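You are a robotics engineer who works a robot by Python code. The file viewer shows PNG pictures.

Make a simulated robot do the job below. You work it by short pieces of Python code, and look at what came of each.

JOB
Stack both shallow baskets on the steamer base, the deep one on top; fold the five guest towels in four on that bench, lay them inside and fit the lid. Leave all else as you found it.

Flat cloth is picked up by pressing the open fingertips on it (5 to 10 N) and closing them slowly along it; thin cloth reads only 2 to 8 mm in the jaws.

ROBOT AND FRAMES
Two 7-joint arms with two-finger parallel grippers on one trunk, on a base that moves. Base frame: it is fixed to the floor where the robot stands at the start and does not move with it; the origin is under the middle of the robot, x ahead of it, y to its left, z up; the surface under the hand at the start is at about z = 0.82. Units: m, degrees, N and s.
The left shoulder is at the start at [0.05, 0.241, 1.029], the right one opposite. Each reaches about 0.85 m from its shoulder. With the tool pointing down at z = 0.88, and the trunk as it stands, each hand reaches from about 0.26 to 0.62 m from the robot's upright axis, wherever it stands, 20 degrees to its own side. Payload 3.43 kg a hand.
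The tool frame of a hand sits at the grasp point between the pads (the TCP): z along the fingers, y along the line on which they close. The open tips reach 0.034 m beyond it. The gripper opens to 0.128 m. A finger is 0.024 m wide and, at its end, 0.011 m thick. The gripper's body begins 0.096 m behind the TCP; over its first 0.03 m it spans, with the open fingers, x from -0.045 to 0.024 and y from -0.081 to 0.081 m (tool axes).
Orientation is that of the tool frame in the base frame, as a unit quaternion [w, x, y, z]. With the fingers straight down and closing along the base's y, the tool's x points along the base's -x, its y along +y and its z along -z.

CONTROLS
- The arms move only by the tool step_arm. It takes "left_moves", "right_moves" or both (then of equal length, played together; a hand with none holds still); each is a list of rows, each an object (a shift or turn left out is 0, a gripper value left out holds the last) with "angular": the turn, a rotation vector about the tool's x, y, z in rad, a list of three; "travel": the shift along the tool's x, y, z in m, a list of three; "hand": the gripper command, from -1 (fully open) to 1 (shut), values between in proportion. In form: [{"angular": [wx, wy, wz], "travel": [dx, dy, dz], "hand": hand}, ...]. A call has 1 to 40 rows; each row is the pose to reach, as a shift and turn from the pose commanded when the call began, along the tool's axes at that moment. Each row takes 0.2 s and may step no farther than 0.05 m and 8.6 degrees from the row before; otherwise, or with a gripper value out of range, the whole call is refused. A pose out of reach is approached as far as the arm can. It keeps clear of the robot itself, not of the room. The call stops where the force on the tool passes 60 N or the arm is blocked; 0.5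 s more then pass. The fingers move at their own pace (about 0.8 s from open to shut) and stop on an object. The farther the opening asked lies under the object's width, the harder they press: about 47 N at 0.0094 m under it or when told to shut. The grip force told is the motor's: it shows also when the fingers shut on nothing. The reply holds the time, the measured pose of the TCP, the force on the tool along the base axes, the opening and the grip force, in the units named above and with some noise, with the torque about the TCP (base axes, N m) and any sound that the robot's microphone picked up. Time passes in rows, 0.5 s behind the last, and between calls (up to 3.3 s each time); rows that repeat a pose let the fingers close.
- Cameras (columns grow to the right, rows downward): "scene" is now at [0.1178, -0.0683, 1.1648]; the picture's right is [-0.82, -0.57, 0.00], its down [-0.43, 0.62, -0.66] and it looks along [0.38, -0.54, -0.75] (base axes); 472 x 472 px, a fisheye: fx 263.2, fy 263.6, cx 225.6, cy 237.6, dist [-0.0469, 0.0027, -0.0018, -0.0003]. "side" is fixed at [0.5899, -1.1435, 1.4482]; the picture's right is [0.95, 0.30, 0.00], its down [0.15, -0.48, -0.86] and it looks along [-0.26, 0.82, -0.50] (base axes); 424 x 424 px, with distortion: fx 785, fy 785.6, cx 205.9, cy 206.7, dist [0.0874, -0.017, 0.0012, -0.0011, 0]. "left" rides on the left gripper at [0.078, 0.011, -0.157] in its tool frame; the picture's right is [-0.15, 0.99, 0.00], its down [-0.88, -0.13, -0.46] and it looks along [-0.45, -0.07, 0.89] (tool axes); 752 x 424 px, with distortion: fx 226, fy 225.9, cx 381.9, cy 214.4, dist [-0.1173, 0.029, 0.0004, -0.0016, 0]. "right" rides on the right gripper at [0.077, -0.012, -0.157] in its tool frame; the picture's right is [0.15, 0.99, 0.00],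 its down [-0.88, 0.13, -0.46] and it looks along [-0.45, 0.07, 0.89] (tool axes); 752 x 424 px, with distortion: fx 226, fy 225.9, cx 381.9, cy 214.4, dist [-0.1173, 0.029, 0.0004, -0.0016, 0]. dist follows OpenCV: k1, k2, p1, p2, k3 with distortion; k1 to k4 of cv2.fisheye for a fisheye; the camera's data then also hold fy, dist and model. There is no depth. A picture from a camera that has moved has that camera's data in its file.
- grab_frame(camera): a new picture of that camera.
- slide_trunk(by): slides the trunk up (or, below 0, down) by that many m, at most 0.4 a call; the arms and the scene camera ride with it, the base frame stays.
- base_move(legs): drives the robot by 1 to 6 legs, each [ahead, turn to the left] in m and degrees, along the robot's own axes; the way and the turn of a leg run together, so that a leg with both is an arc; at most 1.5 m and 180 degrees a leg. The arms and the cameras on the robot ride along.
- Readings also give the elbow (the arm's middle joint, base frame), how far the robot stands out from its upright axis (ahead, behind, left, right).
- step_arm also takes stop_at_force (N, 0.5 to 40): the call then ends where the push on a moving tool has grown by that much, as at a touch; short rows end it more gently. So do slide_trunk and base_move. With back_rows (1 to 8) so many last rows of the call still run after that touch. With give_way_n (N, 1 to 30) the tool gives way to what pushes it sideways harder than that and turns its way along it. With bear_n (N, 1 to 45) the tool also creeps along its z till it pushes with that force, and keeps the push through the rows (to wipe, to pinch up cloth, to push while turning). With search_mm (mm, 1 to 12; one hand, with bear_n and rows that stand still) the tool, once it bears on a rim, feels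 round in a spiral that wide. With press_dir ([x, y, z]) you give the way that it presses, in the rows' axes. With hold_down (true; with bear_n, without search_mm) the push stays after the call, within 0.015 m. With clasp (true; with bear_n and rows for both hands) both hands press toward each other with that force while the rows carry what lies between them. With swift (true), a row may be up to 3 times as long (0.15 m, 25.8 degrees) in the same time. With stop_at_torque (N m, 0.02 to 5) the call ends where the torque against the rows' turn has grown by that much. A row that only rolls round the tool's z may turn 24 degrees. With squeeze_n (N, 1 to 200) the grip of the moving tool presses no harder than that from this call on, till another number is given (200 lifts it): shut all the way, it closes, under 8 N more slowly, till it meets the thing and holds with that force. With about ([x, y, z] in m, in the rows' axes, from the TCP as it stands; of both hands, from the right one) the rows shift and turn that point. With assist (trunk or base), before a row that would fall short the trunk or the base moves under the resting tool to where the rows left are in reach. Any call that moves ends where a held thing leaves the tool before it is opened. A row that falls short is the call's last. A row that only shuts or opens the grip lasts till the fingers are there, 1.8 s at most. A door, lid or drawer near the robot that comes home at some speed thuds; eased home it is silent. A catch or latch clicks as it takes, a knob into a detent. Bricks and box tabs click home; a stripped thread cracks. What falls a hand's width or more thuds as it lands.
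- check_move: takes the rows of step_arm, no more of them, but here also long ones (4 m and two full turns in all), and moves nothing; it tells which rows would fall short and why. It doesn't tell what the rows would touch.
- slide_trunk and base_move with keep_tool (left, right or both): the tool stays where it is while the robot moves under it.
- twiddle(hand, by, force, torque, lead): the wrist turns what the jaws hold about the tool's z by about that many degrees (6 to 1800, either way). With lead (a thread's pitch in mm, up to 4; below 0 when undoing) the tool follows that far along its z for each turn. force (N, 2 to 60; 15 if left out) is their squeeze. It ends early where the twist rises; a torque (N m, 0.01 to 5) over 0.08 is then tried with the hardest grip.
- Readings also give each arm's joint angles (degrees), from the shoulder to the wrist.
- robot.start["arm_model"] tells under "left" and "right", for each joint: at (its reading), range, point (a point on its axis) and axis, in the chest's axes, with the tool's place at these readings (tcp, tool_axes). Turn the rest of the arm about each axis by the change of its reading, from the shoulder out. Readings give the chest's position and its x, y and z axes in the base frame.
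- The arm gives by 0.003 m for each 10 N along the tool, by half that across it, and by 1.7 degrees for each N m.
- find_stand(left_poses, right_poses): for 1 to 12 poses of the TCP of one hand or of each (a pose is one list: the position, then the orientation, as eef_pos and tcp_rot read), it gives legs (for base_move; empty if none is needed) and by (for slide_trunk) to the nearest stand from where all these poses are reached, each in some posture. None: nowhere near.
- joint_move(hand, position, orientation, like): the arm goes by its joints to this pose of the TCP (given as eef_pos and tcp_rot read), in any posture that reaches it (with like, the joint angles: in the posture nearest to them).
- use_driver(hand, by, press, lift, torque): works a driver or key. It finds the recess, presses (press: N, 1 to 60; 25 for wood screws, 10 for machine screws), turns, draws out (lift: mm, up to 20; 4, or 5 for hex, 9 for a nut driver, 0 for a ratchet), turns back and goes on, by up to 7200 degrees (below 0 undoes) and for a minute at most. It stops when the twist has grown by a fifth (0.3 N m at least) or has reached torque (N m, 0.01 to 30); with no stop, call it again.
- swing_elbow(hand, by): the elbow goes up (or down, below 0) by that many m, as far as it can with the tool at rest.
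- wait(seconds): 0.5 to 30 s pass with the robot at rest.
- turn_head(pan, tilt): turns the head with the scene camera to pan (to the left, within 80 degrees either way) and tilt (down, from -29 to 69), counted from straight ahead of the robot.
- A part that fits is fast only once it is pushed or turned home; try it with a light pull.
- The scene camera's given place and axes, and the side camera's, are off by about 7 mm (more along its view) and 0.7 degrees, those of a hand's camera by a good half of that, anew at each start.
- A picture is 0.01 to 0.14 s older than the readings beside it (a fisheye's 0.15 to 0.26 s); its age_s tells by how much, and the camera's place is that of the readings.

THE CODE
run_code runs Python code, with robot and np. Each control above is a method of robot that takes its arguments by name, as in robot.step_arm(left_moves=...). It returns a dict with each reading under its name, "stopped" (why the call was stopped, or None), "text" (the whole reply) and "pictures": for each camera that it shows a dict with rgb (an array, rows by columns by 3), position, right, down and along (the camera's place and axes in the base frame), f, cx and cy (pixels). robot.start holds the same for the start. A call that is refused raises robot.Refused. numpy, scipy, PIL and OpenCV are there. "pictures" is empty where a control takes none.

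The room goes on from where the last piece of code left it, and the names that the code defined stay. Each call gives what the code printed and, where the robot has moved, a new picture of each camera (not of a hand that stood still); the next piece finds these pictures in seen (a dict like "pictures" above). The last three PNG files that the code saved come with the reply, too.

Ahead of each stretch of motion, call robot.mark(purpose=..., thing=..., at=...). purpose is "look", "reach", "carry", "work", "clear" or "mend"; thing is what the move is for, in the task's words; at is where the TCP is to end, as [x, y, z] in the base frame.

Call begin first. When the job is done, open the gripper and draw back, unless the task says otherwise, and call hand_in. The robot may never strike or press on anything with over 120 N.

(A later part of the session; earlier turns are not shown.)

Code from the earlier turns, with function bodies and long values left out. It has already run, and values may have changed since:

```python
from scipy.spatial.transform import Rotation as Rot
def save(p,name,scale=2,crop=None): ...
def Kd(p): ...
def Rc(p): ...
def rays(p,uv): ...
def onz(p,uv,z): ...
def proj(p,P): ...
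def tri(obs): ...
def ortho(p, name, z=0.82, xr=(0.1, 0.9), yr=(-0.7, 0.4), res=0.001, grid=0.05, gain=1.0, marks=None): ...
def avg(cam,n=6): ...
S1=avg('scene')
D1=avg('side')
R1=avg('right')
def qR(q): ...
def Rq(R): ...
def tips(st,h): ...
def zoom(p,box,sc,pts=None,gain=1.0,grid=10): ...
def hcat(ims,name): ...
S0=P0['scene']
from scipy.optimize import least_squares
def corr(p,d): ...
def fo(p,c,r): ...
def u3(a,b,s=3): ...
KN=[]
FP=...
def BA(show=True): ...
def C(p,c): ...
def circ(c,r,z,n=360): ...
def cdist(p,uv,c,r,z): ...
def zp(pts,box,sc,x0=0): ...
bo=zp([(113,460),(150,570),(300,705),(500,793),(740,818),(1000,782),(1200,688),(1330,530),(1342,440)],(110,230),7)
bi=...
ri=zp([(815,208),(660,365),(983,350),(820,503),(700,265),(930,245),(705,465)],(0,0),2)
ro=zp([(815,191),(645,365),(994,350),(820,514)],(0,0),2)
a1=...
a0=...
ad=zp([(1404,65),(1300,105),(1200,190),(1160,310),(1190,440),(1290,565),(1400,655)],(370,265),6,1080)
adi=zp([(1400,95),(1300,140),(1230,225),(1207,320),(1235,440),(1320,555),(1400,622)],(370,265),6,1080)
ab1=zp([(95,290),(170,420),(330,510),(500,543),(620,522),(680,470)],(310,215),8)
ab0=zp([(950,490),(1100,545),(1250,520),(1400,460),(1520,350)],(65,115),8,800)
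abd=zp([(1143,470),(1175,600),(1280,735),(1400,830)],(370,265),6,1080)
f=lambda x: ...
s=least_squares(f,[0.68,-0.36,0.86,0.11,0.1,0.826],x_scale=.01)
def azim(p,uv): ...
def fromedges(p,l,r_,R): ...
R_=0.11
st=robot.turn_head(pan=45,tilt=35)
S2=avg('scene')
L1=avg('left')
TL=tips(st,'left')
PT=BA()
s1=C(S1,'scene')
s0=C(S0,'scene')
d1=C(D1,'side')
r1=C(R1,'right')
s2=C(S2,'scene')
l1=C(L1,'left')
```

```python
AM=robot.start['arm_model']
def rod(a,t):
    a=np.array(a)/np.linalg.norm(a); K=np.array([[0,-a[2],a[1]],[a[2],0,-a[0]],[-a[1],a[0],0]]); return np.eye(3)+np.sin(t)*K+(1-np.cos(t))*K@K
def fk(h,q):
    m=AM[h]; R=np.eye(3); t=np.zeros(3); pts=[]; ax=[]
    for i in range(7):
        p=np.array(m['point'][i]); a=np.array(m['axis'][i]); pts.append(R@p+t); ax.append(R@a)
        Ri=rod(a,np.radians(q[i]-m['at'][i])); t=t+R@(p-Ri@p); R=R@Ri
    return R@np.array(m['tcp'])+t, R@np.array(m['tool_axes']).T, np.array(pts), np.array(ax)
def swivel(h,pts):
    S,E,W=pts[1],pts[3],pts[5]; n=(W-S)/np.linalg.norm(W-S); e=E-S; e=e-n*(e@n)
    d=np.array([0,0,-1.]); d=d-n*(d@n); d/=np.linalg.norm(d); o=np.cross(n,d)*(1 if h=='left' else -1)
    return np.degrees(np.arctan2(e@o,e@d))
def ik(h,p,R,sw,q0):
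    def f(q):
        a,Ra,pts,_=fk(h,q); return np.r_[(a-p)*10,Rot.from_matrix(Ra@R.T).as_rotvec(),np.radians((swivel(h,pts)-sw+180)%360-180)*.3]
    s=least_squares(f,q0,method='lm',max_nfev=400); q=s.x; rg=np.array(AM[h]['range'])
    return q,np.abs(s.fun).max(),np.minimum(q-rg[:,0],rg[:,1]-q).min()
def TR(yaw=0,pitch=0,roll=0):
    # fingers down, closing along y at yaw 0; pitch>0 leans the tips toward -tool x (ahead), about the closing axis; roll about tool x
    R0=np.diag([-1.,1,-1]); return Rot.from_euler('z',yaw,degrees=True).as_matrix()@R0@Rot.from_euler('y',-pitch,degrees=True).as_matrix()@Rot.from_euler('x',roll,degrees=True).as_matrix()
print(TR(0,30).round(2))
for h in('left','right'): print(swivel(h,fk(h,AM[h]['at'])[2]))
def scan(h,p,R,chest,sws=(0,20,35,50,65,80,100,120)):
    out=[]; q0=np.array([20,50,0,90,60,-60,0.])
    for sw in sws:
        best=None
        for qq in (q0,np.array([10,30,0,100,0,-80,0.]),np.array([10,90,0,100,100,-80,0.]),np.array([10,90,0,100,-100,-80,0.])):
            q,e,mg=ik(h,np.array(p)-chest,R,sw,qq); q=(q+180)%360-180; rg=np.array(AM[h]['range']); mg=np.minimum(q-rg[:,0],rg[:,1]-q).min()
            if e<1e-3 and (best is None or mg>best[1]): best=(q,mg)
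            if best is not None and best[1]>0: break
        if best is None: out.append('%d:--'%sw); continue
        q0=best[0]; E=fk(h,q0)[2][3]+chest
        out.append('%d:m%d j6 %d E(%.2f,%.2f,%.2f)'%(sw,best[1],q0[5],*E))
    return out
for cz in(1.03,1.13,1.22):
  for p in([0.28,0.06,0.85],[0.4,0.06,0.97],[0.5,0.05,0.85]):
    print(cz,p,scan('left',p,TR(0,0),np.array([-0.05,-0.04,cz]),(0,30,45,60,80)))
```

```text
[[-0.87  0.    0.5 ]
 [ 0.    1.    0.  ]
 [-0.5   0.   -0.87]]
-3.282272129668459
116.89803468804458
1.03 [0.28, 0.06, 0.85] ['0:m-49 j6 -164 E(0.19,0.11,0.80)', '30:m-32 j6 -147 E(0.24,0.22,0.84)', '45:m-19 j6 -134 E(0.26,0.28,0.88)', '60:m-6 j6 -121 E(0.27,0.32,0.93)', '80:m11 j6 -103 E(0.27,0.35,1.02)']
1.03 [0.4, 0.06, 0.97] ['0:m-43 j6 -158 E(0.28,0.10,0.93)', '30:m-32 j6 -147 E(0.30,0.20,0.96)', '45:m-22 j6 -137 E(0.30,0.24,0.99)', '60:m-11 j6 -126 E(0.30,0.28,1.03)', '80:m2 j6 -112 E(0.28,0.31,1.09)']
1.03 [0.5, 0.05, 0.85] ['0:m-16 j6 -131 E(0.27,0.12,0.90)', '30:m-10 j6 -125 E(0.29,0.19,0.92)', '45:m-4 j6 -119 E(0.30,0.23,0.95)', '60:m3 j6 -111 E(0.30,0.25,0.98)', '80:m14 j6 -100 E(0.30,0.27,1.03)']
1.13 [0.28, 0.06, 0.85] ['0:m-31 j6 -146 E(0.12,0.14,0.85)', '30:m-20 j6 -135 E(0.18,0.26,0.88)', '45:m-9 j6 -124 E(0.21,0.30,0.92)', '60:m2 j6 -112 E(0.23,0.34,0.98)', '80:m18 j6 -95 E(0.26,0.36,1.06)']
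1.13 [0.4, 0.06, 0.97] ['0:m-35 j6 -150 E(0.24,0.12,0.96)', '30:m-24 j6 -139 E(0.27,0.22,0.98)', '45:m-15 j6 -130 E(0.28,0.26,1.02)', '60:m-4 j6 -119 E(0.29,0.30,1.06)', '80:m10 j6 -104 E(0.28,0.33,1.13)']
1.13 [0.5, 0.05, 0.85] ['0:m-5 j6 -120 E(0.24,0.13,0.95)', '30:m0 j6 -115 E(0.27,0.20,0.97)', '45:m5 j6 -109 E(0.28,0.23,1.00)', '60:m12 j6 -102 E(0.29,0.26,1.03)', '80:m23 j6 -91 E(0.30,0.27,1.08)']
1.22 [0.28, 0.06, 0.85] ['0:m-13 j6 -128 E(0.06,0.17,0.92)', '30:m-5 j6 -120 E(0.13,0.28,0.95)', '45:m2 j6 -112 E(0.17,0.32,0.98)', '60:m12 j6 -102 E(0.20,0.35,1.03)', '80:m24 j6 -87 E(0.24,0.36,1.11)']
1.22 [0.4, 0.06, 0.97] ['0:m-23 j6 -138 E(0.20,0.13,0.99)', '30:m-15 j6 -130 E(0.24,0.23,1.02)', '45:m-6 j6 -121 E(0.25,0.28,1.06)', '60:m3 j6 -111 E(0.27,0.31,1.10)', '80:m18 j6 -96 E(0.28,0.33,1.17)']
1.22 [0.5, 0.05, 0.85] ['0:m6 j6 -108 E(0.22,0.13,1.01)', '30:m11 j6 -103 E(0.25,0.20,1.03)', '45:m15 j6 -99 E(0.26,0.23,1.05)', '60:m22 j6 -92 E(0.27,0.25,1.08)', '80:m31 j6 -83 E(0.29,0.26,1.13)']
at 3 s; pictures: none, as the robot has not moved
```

```python
for ch in([0,0,1.22],[-0.07,-0.09,1.22],[-0.07,-0.09,1.13]):
  for p,pt in(([0.50,0.13,0.85],0),([0.40,0.13,0.85],0),([0.38,0.13,0.95],20),([0.26,0.13,0.86],35),([0.40,0.13,1.12],50),([0.68,0.2,0.86],40)):
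    print(ch,p,pt,scan('left',p,TR(0,pt),np.array(ch),(0,30,50,80)))
print('wheel',onz(r1,[u3(875,60,2),u3(900,100,2)],0.08))
print('table edge',onz(r1,[u3(636,0,2),u3(625,90,2),u3(588,550,2)],0.82))
robot.mark(purpose="look",thing="floor room beside the wooden table",at=[0.33,-0.3863,0.9581])
st=robot.turn_head(pan=-80,tilt=25)
S3=avg('scene',3); zoom(S3,(0,0,472,472),2.5,None,1.4,20).save('a.png')
```

```text
[0, 0, 1.22] [0.5, 0.13, 0.85] 0 ['0:m-1 j6 -116 E(0.23,0.20,0.97)', '30:m4 j6 -110 E(0.26,0.29,1.00)', '50:m12 j6 -102 E(0.28,0.33,1.04)', '80:m30 j6 -84 E(0.32,0.37,1.12)']
[0, 0, 1.22] [0.4, 0.13, 0.85] 0 ['0:m-10 j6 -125 E(0.16,0.21,0.93)', '30:m-3 j6 -118 E(0.20,0.32,0.96)', '50:m7 j6 -107 E(0.24,0.37,1.01)', '80:m28 j6 -86 E(0.29,0.41,1.11)']
[0, 0, 1.22] [0.38, 0.13, 0.95] 20 ['0:m-14 j6 -129 E(0.14,0.20,0.93)', '30:m-11 j6 -126 E(0.20,0.32,0.96)', '50:m-1 j6 -116 E(0.24,0.38,1.02)', '80:m10 j6 -95 E(0.29,0.43,1.15)']
[0, 0, 1.22] [0.26, 0.13, 0.86] 35 ['0:m-2 j6 -92 E(-0.03,0.36,0.95)', '30:m-2 j6 -104 E(0.10,0.42,0.97)', '50:m-2 j6 -108 E(0.19,0.42,1.01)', '80:m-2 j6 -107 E(0.30,0.37,1.09)']
[0, 0, 1.22] [0.4, 0.13, 1.12] 50 ['0:m-15 j6 -130 E(0.21,0.14,0.97)', '30:m-23 j6 -138 E(0.28,0.26,1.01)', '50:m-18 j6 -133 E(0.31,0.34,1.07)', '80:m-3 j6 -115 E(0.31,0.41,1.20)']
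[0, 0, 1.22] [0.68, 0.2, 0.86] 40 ['0:m20 j6 -67 E(0.24,0.23,0.97)', '30:m37 j6 -65 E(0.25,0.31,0.99)', '50:m46 j6 -61 E(0.27,0.35,1.03)', '80:m54 j6 -52 E(0.30,0.38,1.10)']
[-0.07, -0.09, 1.22] [0.5, 0.13, 0.85] 0 ['0:m6 j6 -108 E(0.21,0.14,1.01)', '30:m10 j6 -104 E(0.22,0.21,1.03)', '50:m17 j6 -97 E(0.23,0.25,1.06)', '80:m31 j6 -83 E(0.25,0.28,1.13)']
[-0.07, -0.09, 1.22] [0.4, 0.13, 0.85] 0 ['0:m-5 j6 -120 E(0.13,0.14,0.95)', '30:m0 j6 -114 E(0.15,0.25,0.98)', '50:m10 j6 -104 E(0.16,0.30,1.02)', '80:m29 j6 -85 E(0.20,0.35,1.12)']
[-0.07, -0.09, 1.22] [0.38, 0.13, 0.95] 20 ['0:m-9 j6 -124 E(0.11,0.14,0.94)', '30:m-3 j6 -118 E(0.12,0.27,0.97)', '50:m7 j6 -107 E(0.14,0.34,1.03)', '80:m20 j6 -86 E(0.16,0.40,1.15)']
[-0.07, -0.09, 1.22] [0.26, 0.13, 0.86] 35 ['0:m-1 j6 -81 E(-0.15,0.17,0.94)', '30:m-1 j6 -83 E(-0.10,0.31,0.96)', '50:m-1 j6 -82 E(-0.04,0.37,1.01)', '80:m-1 j6 -80 E(0.07,0.42,1.09)']
[-0.07, -0.09, 1.22] [0.4, 0.13, 1.12] 50 ['0:m-9 j6 -124 E(0.17,0.13,0.98)', '30:m-4 j6 -119 E(0.17,0.27,1.01)', '50:m3 j6 -110 E(0.17,0.35,1.07)', '80:m3 j6 -90 E(0.15,0.41,1.20)']
[-0.07, -0.09, 1.22] [0.68, 0.2, 0.86] 40 ['0:m26 j6 -55 E(0.23,0.17,1.04)', '30:m37 j6 -52 E(0.23,0.22,1.05)', '50:m43 j6 -48 E(0.23,0.25,1.07)', '80:m43 j6 -40 E(0.25,0.27,1.11)']
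[-0.07, -0.09, 1.13] [0.5, 0.13, 0.85] 0 ['0:m-5 j6 -120 E(0.23,0.14,0.95)', '30:m0 j6 -115 E(0.24,0.22,0.97)', '50:m7 j6 -107 E(0.24,0.26,1.01)', '80:m23 j6 -91 E(0.25,0.30,1.08)']
[-0.07, -0.09, 1.13] [0.4, 0.13, 0.85] 0 ['0:m-20 j6 -135 E(0.17,0.14,0.89)', '30:m-12 j6 -127 E(0.18,0.25,0.92)', '50:m0 j6 -115 E(0.19,0.31,0.97)', '80:m21 j6 -93 E(0.20,0.36,1.07)']
[-0.07, -0.09, 1.13] [0.38, 0.13, 0.95] 20 ['0:m-25 j6 -140 E(0.18,0.14,0.89)', '30:m-17 j6 -132 E(0.19,0.27,0.93)', '50:m-3 j6 -118 E(0.18,0.34,0.99)', '80:m20 j6 -94 E(0.17,0.39,1.11)']
[-0.07, -0.09, 1.13] [0.26, 0.13, 0.86] 35 ['0:m-12 j6 -109 E(-0.07,0.16,0.82)', '30:m-12 j6 -107 E(-0.03,0.30,0.86)', '50:m-12 j6 -103 E(0.01,0.37,0.92)', '80:m-12 j6 -91 E(0.09,0.43,1.04)']
[-0.07, -0.09, 1.13] [0.4, 0.13, 1.12] 50 ['0:m-24 j6 -139 E(0.25,0.13,0.97)', '30:m-16 j6 -131 E(0.24,0.26,1.00)', '50:m-4 j6 -119 E(0.22,0.34,1.06)', '80:m10 j6 -95 E(0.16,0.40,1.17)']
[-0.07, -0.09, 1.13] [0.68, 0.2, 0.86] 40 ['0:m27 j6 -69 E(0.24,0.17,0.96)', '30:m40 j6 -65 E(0.24,0.24,0.98)', '50:m48 j6 -61 E(0.24,0.27,1.01)', '80:m53 j6 -50 E(0.25,0.30,1.06)']
wheel [[-0.05301792 -0.22714443  0.08      ]
 [ 0.00518735 -0.16291196  0.08      ]]
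table edge [[ 0.15549357 -0.47895636  0.82      ]
 [ 0.198172   -0.48265051  0.82      ]
 [ 0.53290348 -0.50778458  0.82      ]]
at 6 s; pictures: scene, side, a.png
```

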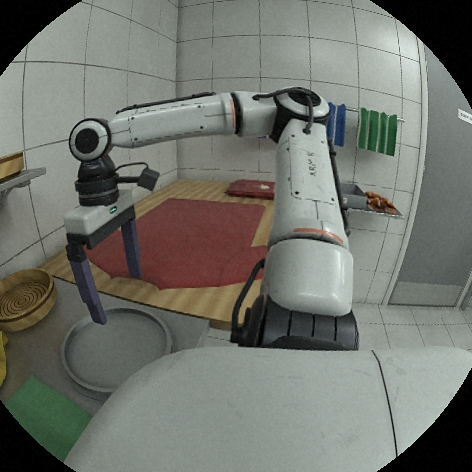

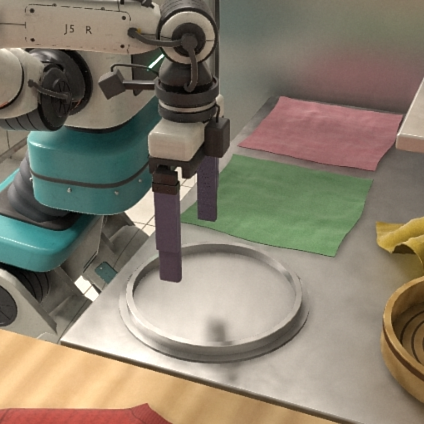

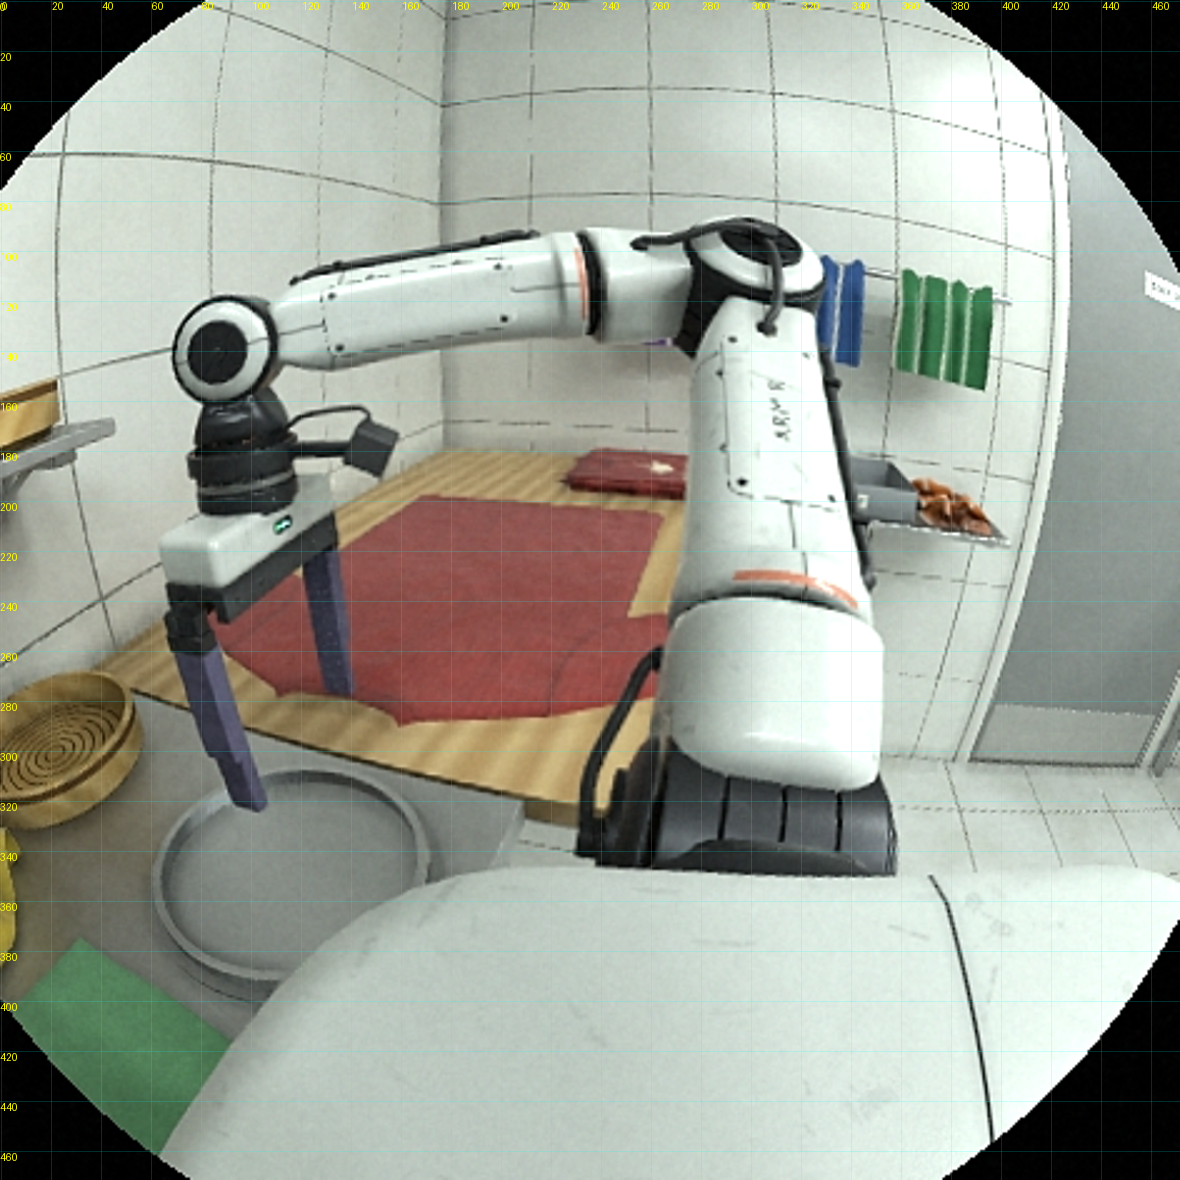

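```python
from scipy.spatial.transform import Slerp
from scipy.interpolate import PchipInterpolator
ST={}; CMD={}
def upd(r,reset=True):
    ST.update({k:v for k,v in r.items() if k!='pictures'})
    if reset:
        for h in('left','right'): CMD[h]=(np.array(ST[h+'_eef_pos']),qR(ST[h+'_tcp_rot']))
    return r
def pose(h): return np.array(ST[h+'_eef_pos']),qR(ST[h+'_tcp_rot'])
def hv(o): return float(np.clip(1-2*o/0.128,-1,1))
def brief(r,hs=('left','right')):
    print('t',r.get('time_s'),'stopped:',r['stopped'],'chest',r.get('chest position'),r.get('robot x, y, heading'))
    for h in hs: print(' ',h,r[h+'_eef_pos'],'F',r[h+'_force'],'T',r[h+'_ft_torque'],'open',r[h+'_opening'],r[h+'_finger_force'],'q',r[h+'_joint angles'],'E',r[h+'_elbow'])
    known=('time_s','left_','right_','trunk travel','robot x','stands out','chest','head pan')
    for l in r['text'].split('\n'):
        if not l.startswith(known) or 'mean' in l: print('  >',l)
def sample(W,v=0.2,w=35,ease=True,n=None):
    # W: {hand:[(p,R,opening or None),...]} equal length; start pose is added. Returns per-hand pose lists
    Z={h:[(CMD[h][0],CMD[h][1],None)]+[(np.array(a[0],float),a[1],a[2] if len(a)>2 else None) for a in L] for h,L in W.items()}
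    K=len(next(iter(Z.values()))); vs=np.broadcast_to(v,K-1); T=[0]
    for i in range(1,K):
        T.append(T[-1]+max(0.05,*[max(np.linalg.norm(L[i][0]-L[i-1][0])/vs[i-1],np.degrees(Rot.from_matrix(L[i][1]@L[i-1][1].T).magnitude())/w) for L in Z.values()]))
    T=np.array(T); N=n or max(1,int(np.ceil(T[-1]/0.2))+(1 if ease else 0))
    while True:
        inc=np.ones(N)
        if ease and N>2: inc[0]=0.6; inc[-1]=0.45
        ts=np.clip(np.cumsum(inc)/inc.sum()*T[-1],0,T[-1]); out={}; ok=True
        for h,L in Z.items():
            Pp=np.array([a[0] for a in L]); ps=PchipInterpolator(T,Pp)(ts) if K>2 else Pp[0]+np.outer(ts/T[-1],Pp[1]-Pp[0])
            Rs=Slerp(T,Rot.from_matrix([a[1] for a in L]))(ts)
            hs=[]
            for t in ts:
                i=min(K-1,max(1,int(np.searchsorted(T,t-1e-9)))); c=[a[2] for a in L[:i+1] if a[2] is not None]; hs.append(c[-1] if c else None)
            out[h]=list(zip(ps,Rs.as_matrix(),hs))
            allp=np.vstack([Pp[0],ps]); allR=Rot.concatenate([Rot.from_matrix([L[0][1]]),Rs])
            if np.linalg.norm(np.diff(allp,axis=0),axis=1).max()>0.049 or np.degrees((allR[1:]*allR[:-1].inv()).magnitude()).max()>8.4: ok=False
        if ok: return out
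        N+=1
def torows(h,L):
    p0,R0=CMD[h]; rows=[]
    for p,R,o in L:
        d={'travel':(R0.T@(np.array(p)-p0)).round(5).tolist(),'angular':Rot.from_matrix(R0.T@R).as_rotvec().round(5).tolist()}
        if o is not None: d['hand']=hv(o)
        rows.append(d)
    return rows
def play(S,quiet=False,**kw):
    N=len(next(iter(S.values())))
    for i in range(0,N,40):
        part={h:L[i:i+40] for h,L in S.items()}
        r=robot.step_arm(**{h+'_moves':torows(h,L) for h,L in part.items()},**kw); upd(r,False)
        for h in('left','right'):
            p,R=pose(h); tgt=part[h][-1][:2] if h in part else CMD[h]
            F=np.array(ST[h+'_force']); err=np.linalg.norm(p-tgt[0]); ea=np.degrees(Rot.from_matrix(R@tgt[1].T).magnitude())
            if (h in part and (r['stopped'] or 'bear_n' in kw or 'stop_at_force' in kw and err>0.002 or 'give_way_n' in kw)) or err>0.002+0.0004*np.linalg.norm(F) or ea>2.5:
                Fl=R.T@F; CMD[h]=(p-R@(Fl*np.array([.00015,.00015,.0003]))*(np.linalg.norm(F)>3),R)
                if not quiet and not ('bear_n' in kw or 'stop_at_force' in kw): print('  !',h,'off by',round(err,4),round(ea,1))
            else: CMD[h]=(np.array(tgt[0]),tgt[1])
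        if r['stopped']: break
    if not quiet: brief(r,tuple(S))
    return r
def chk(S):
    r=robot.check_move(**{h+'_moves':torows(h,L[:40]) for h,L in S.items()}); print('check:',len(next(iter(S.values()))),'rows;',r['text']); return r
def go(left=None,right=None,v=0.2,w=35,check=False,ease=True,**kw):
    S=sample({h:L for h,L in(('left',left),('right',right)) if L},v,w,ease)
    if check: return chk(S)
    return play(S,**kw)
upd(st)
robot.mark(purpose="reach",thing="stand at the bench, left hand out from under it",at=[0.0,0.1,0.82])
r=upd(robot.base_move(legs=[[-0.14,45],[-0.16,-37]])); brief(r)
if not r['stopped']:
    r=upd(robot.turn_head(pan=-5,tilt=42))
```

```text
t 9.9 stopped: None chest [-0.267, -0.1224, 1.0286] [-0.266, -0.1224, 8.6]
  left [0.0012, 0.0865, 0.6318] F [0.2, 0.5, 0.2] T [-0.03, 0.04, -0.28] open 0.1281 0.0 q [-45.5, 9.6, -11.0, 140.1, 0.0, -49.3, 4.2] E [-0.462, 0.141, 0.8]
  right [0.1154, -0.457, 0.9582] F [1.1, -0.1, -1.6] T [0.07, -0.23, 0.01] open 0.1281 0.0 q [6.4, 126.4, 4.1, 116.1, 127.5, -83.8, 23.3] E [-0.148, -0.6, 1.215]
at 12 s; pictures: scene, right, left, side
```

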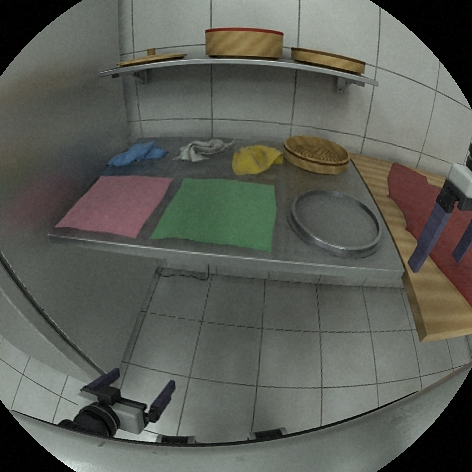

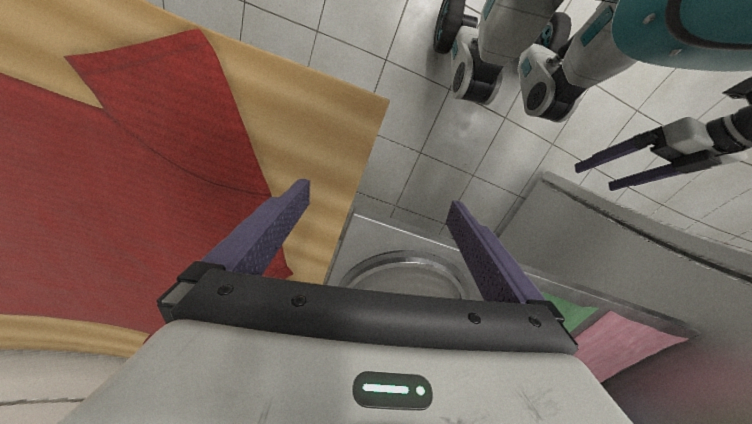

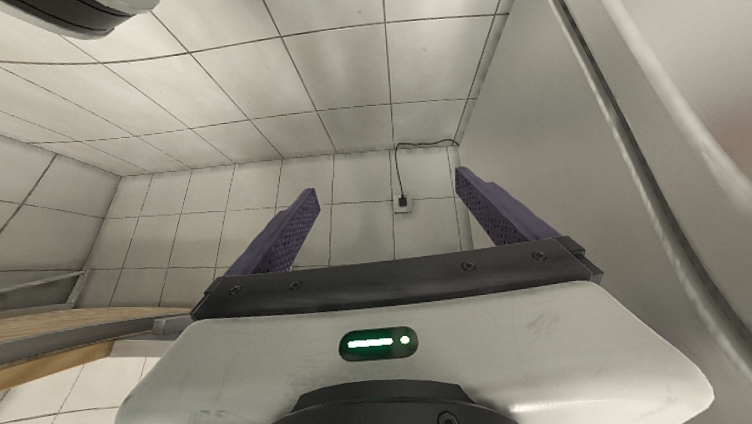

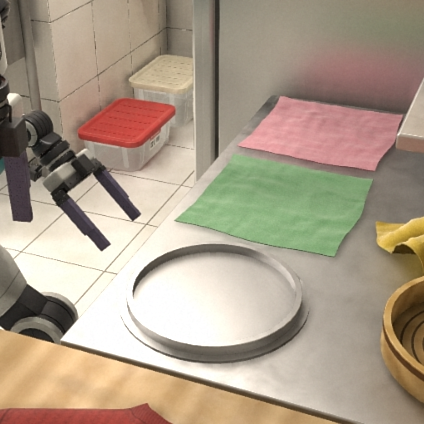

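```python
S4=avg('scene'); D4=avg('side'); R4=avg('right'); st4=dict(ST)
s4=C(S4,'scene'); d4=C(D4,'side'); r4=C(R4,'right')
pp=np.vstack([list(PT.values()),tips(ST,'left'),tips(ST,'right')])
zoom(S4,(30,10,400,270),4,proj(s4,pp),1.5,20).save('a.png')
hcat([zoom(D4,(0,170,160,270),6,proj(d4,pp)),zoom(S4,(70,360,190,440),6,proj(s4,pp),1.3)],'b.png')
zoom(R4,(480,130,752,380),5,proj(r4,pp),1.3,20).save('c.png')
```

```text
at 12 s; pictures: a.png, b.png, c.png
```

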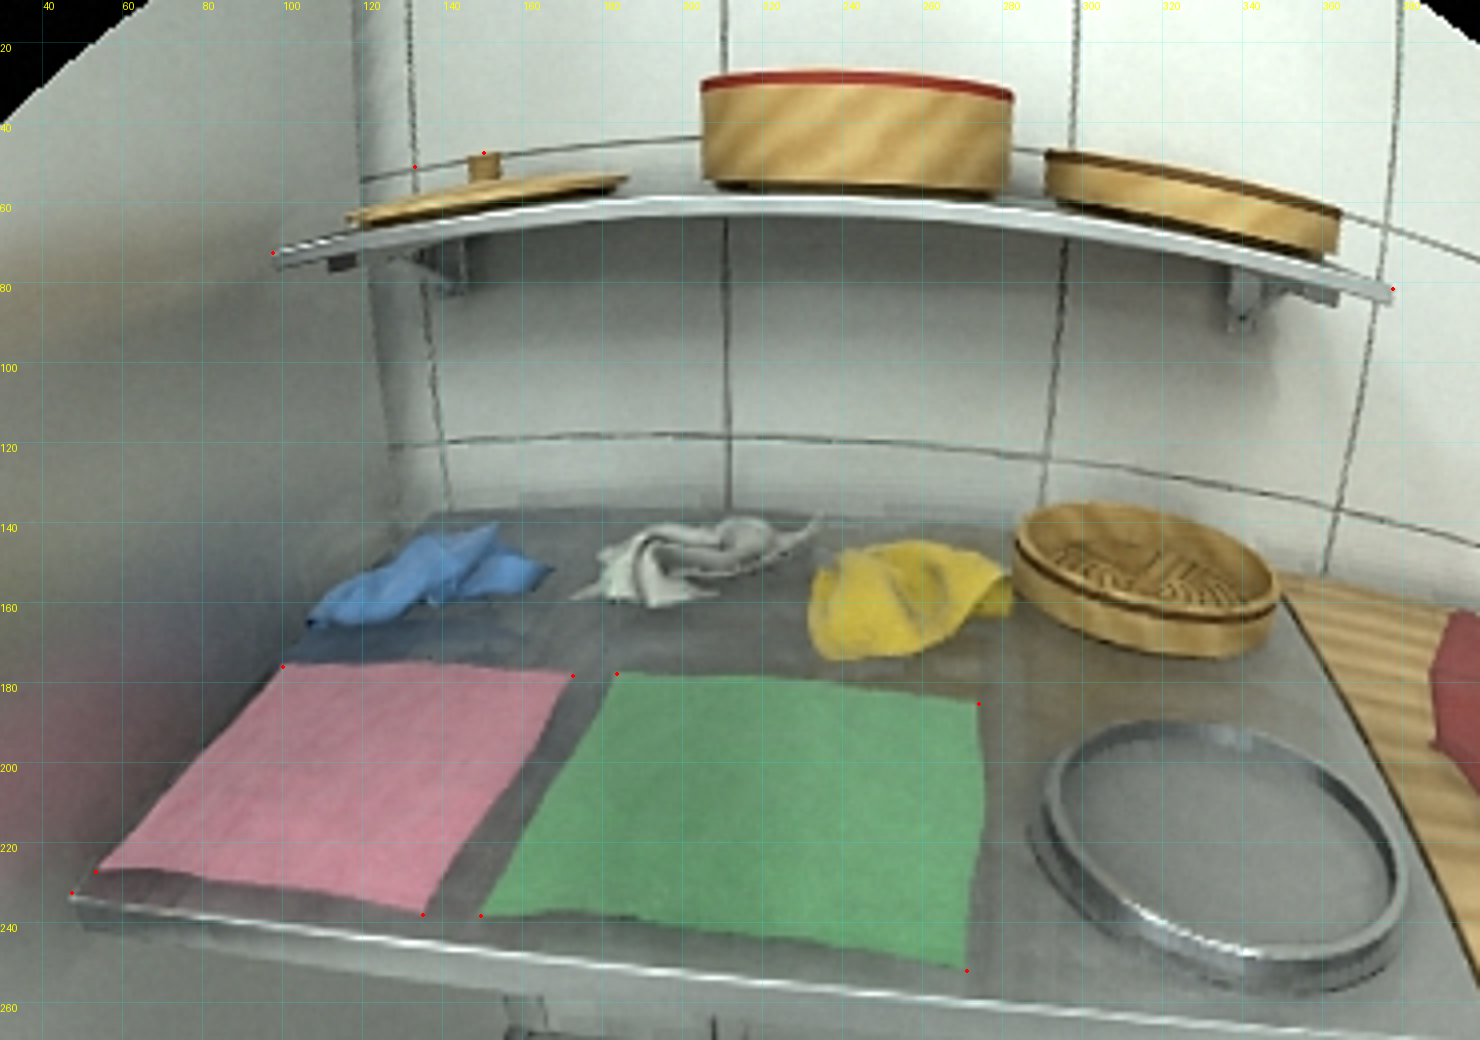

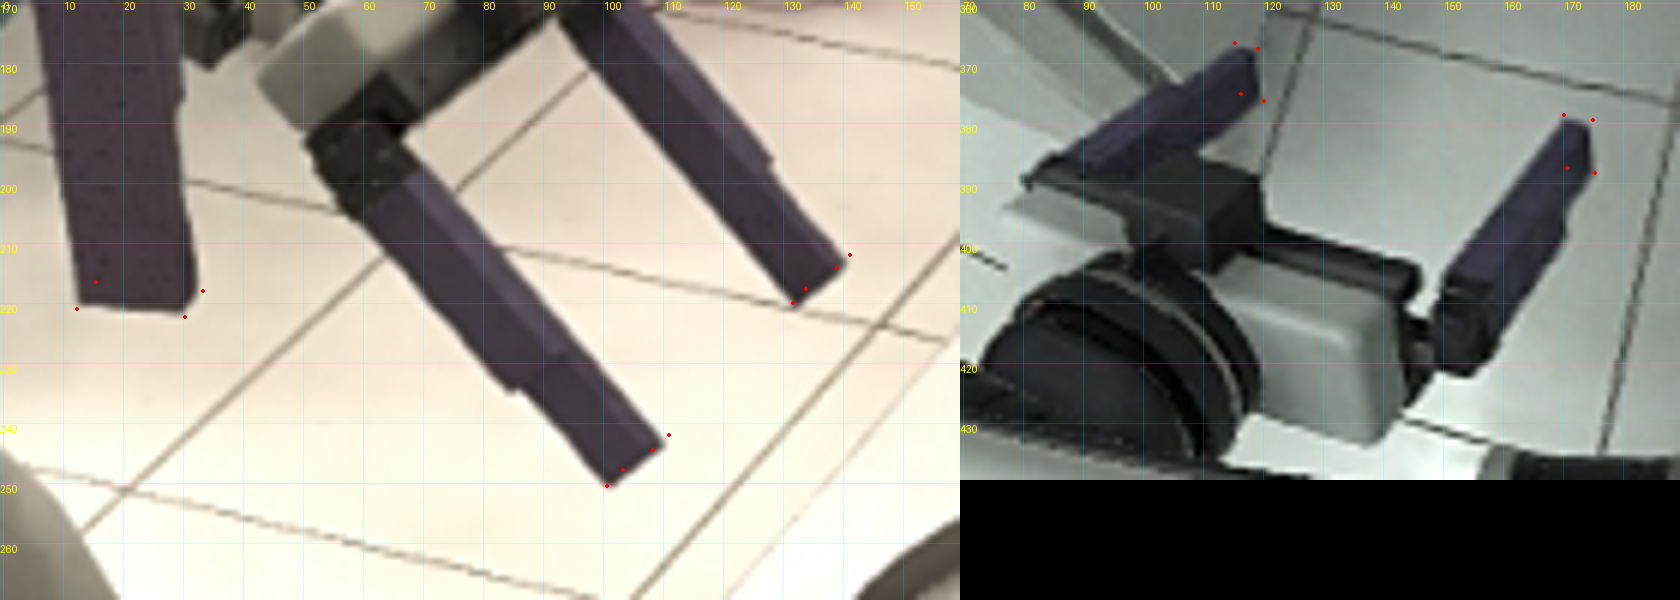

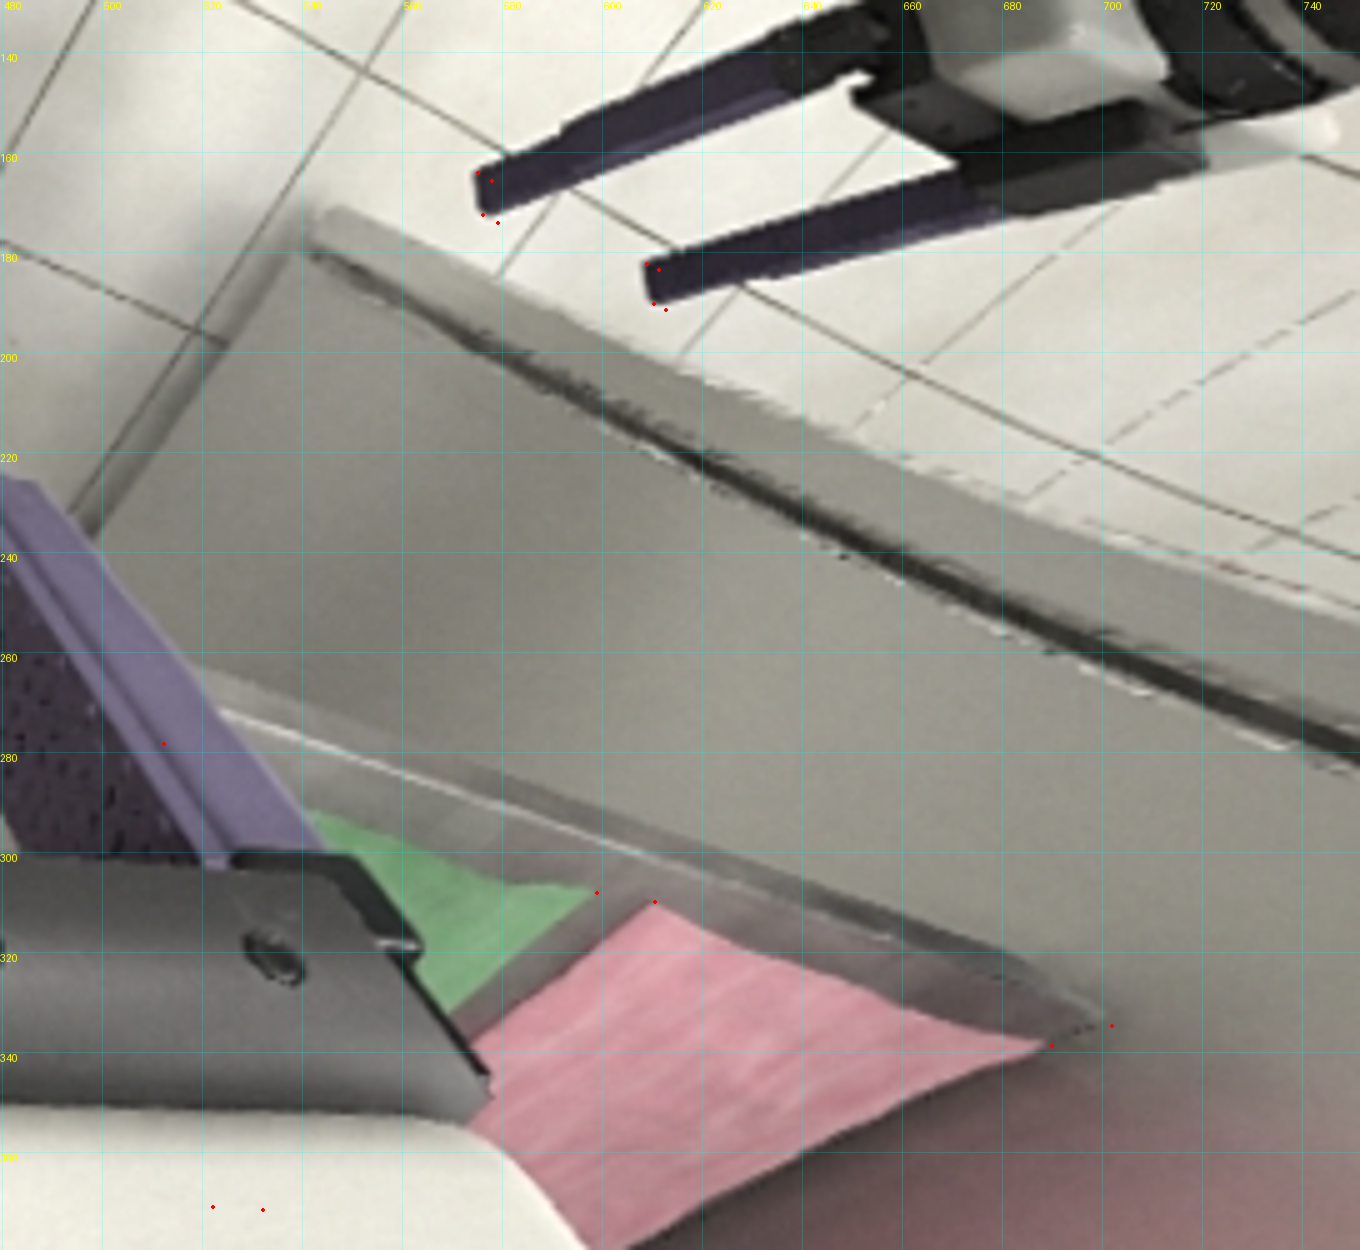

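```python
def azx(*obs):
    A=[];b=[]
    for p,uv in obs:
        v=rays(p,[uv])[0][:2]; n=np.array([-v[1],v[0]])/np.linalg.norm(v); A.append(n); b.append(n@p['position'][:2])
    return np.linalg.lstsq(np.array(A),np.array(b),rcond=None)[0].round(4)
print('fridge seam',azx((r4,(680,252)),(s2,u3(65,500)),(d4,(217,60))),'front',azx((r4,(680,229)),(s2,u3(60,735))),'rear',azx((s4,(119,40)),(s2,u3(1013,100))))
for nm,l,rr in(('deep',(205,30),(283,33)),('B',(290.7,47),(364.5,62)),('lid',(115.7,63.5),(186.7,53.7))): print(nm,fromedges(s4,l,rr,0.115))
print('deep',fromedges(s1,(224.2,77.8),(334.3,86.5),.115),'B',fromedges(s1,(339,108.7),(429.3,131.7),.115))
robot.mark(purpose="reach",thing="working height for shelf and bench",at=[0.0,0.087,0.82])
r=upd(robot.slide_trunk(by=0.19)); brief(r)
hd=8.6; ch=np.array(ST['chest position'])
def rel(p): return ch*[1,1,0]+Rot.from_euler('z',hd,degrees=True).apply(p)
tgt=rel([0.47,0.235,0.95]); print(tgt)
go(left=[(tgt,TR(0,45))],check=True)
robot.mark(purpose="reach",thing="left hand above the towels",at=tgt.tolist())
r=go(left=[(tgt,TR(0,45))])
print(swivel('left',fk('left',ST['left_joint angles'])[2]),ST['stands out'])
```

```text
fridge seam [0.1219 0.4262] front [0.0709 0.4668] rear [0.9178 0.3768]
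deep (array([ 0.7176, -0.1135]), array([1.2404, 1.2397]))
B (array([ 0.6955, -0.3678]), array([1.1951, 1.195 ]))
lid (array([0.7277, 0.1791]), array([1.1629, 1.1612]))
deep (array([ 0.7141, -0.1128]), array([1.2431, 1.2425])) B (array([ 0.6932, -0.3687]), array([1.1959, 1.1961]))
t 14.7 stopped: None chest [-0.2674, -0.1226, 1.218] [-0.2663, -0.1225, 8.5]
  left [0.0007, 0.0864, 0.8216] F [0.4, -0.7, 0.3] T [0.13, 0.19, -0.09] open 0.1281 0.1 q [-45.6, 9.6, -11.0, 140.2, 0.1, -49.3, 4.1] E [-0.462, 0.141, 0.99]
  right [0.1148, -0.4573, 1.1476] F [0.3, 1.5, -1.9] T [-0.22, -0.2, -0.22] open 0.1281 0.1 q [6.4, 126.5, 4.0, 116.1, 127.5, -83.8, 23.2] E [-0.149, -0.6, 1.404]
[0.16217469 0.18003936 0.95      ]
check: 7 rows; every row is in reach
t 16.5 stopped: None chest [-0.2674, -0.1226, 1.218] [-0.2663, -0.1225, 8.5]
  left [0.1623, 0.1795, 0.9505] F [-0.5, -0.5, -1.0] T [0.1, -0.04, -0.22] open 0.1281 0.1 q [3.1, 14.1, -1.7, 134.2, 15.2, -90.7, 5.3] E [-0.227, 0.202, 0.919]
  > left joints allow a turn about the tool's z of: [240.0, -40.0]
15.222269769029761 [0.51, 0.28, 0.37, 0.56]
at 16 s; pictures: scene, right, left, side
```

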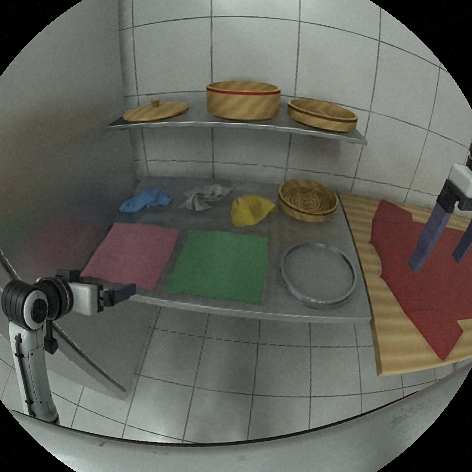

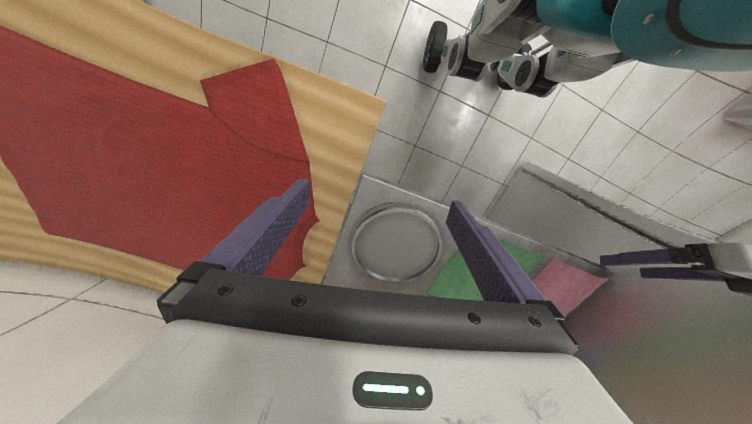

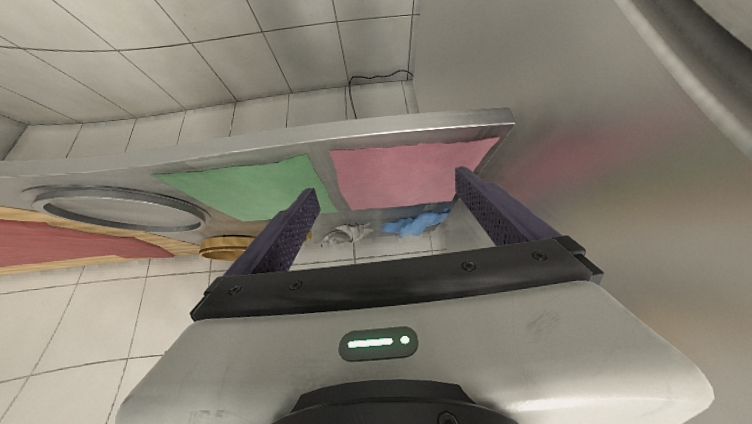

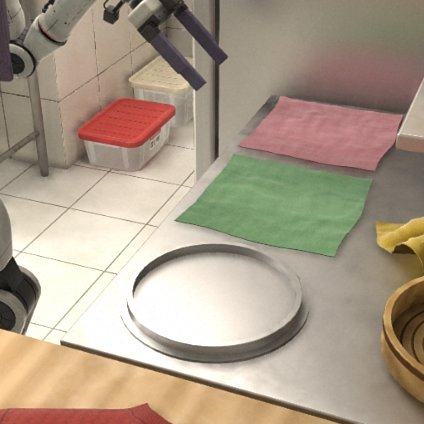

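```python
print('floor z of A',[ (z,proj(s1,[0.6819,-0.3686,z])[0].round(1).tolist(),proj(s0,[0.6819,-0.3686,z])[0].round(1).tolist()) for z in(0.825,0.83,0.835)],'seen (359.5,254.3),(118,155)')
robot.mark(purpose="reach",thing="shallow basket on the bench",at=[0.332,-0.425,1.148])
r=upd(robot.base_move(legs=[[0.22,0]])); brief(r)
def rimgrasp(c,zr,yaw,pitch,depth,rr=0.110):
    # right-side rim grasp; depth = lowest finger corner under the rim top
    R=TR(yaw,pitch); G=np.array([c[0],c[1],zr-depth])-rr*R[:,1]
    return G-0.012*R[:,0]-0.034*R[:,2],R
cA=np.array([0.6819,-0.3686]); zA=0.8654
pA,RA=rimgrasp(cA,zA,-35,35,0.027); print(pA)
pre=pA+[0,0,0.045]-0.02*RA[:,2]
W=[([0.47,-0.445,1.02],TR(-18,20),0.045),(pre,RA,0.045)]
go(right=W+[(pA,RA)],check=True)
robot.mark(purpose="reach",thing="shallow basket on the bench",at=pA.tolist())
r=go(right=W)
print(swivel('right',fk('right',ST['right_joint angles'])[2]))
def look(c,n=4):
    return C(avg(c,n),c)
def bask(c,zr,h=0.0385): return np.vstack([circ(c,0.115,zr,72),circ(c,0.107,zr,72)])
rr_=look('right'); zoom(rr_,(150,40,650,330),3,proj(rr_,bask(cA,zA)),1.3,0).save('a.png')
```

```text
floor z of A [(0.825, [359.8, 256.3], [118.4, 157.4]), (0.83, [360.3, 254.8], [118.0, 155.8]), (0.835, [360.8, 253.2], [117.6, 154.3])] seen (359.5,254.3),(118,155)
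t 18.5 stopped: None chest [-0.0448, -0.0898, 1.218] [-0.0464, -0.0858, 8.9]
  left [0.3831, 0.2154, 0.9504] F [-0.6, -0.4, 0.4] T [0.09, 0.09, 0.02] open 0.1281 0.0 q [2.7, 14.1, -1.6, 134.4, 15.2, -90.2, 5.2] E [-0.009, 0.235, 0.919]
  right [0.3393, -0.4223, 1.1482] F [1.2, 0.1, -1.6] T [0.05, -0.02, 0.29] open 0.1281 0.0 q [6.4, 126.5, 4.1, 116.1, 127.6, -83.8, 23.2] E [0.076, -0.5659, 1.405]
[ 0.61088394 -0.45315922  0.87313409]
check: 12 rows; right hand would fall short: row 12 (row 12: joint 1, 2 at its end (1 is at the shoulder); short by 0.016 m and 0.0 degrees; another posture of the arm reaches the last pose; with assist the robot looks for a place from which the rows are in reach)
t 20.9 stopped: None chest [-0.0447, -0.0899, 1.2178] [-0.0459, -0.0858, 8.9]
  right [0.6011, -0.4463, 0.9343] F [-0.9, -1.1, -2.6] T [-0.2, -0.5, 0.29] open 0.0449 0.1 q [-60.8, 139.8, 24.0, 89.6, 72.0, -44.9, 102.3] E [0.287, -0.48, 1.32]
  > right joints allow a turn about the tool's z of: [70.0, -270.0]
139.03200144260057
at 21 s; pictures: scene, right, left, side, a.png
```

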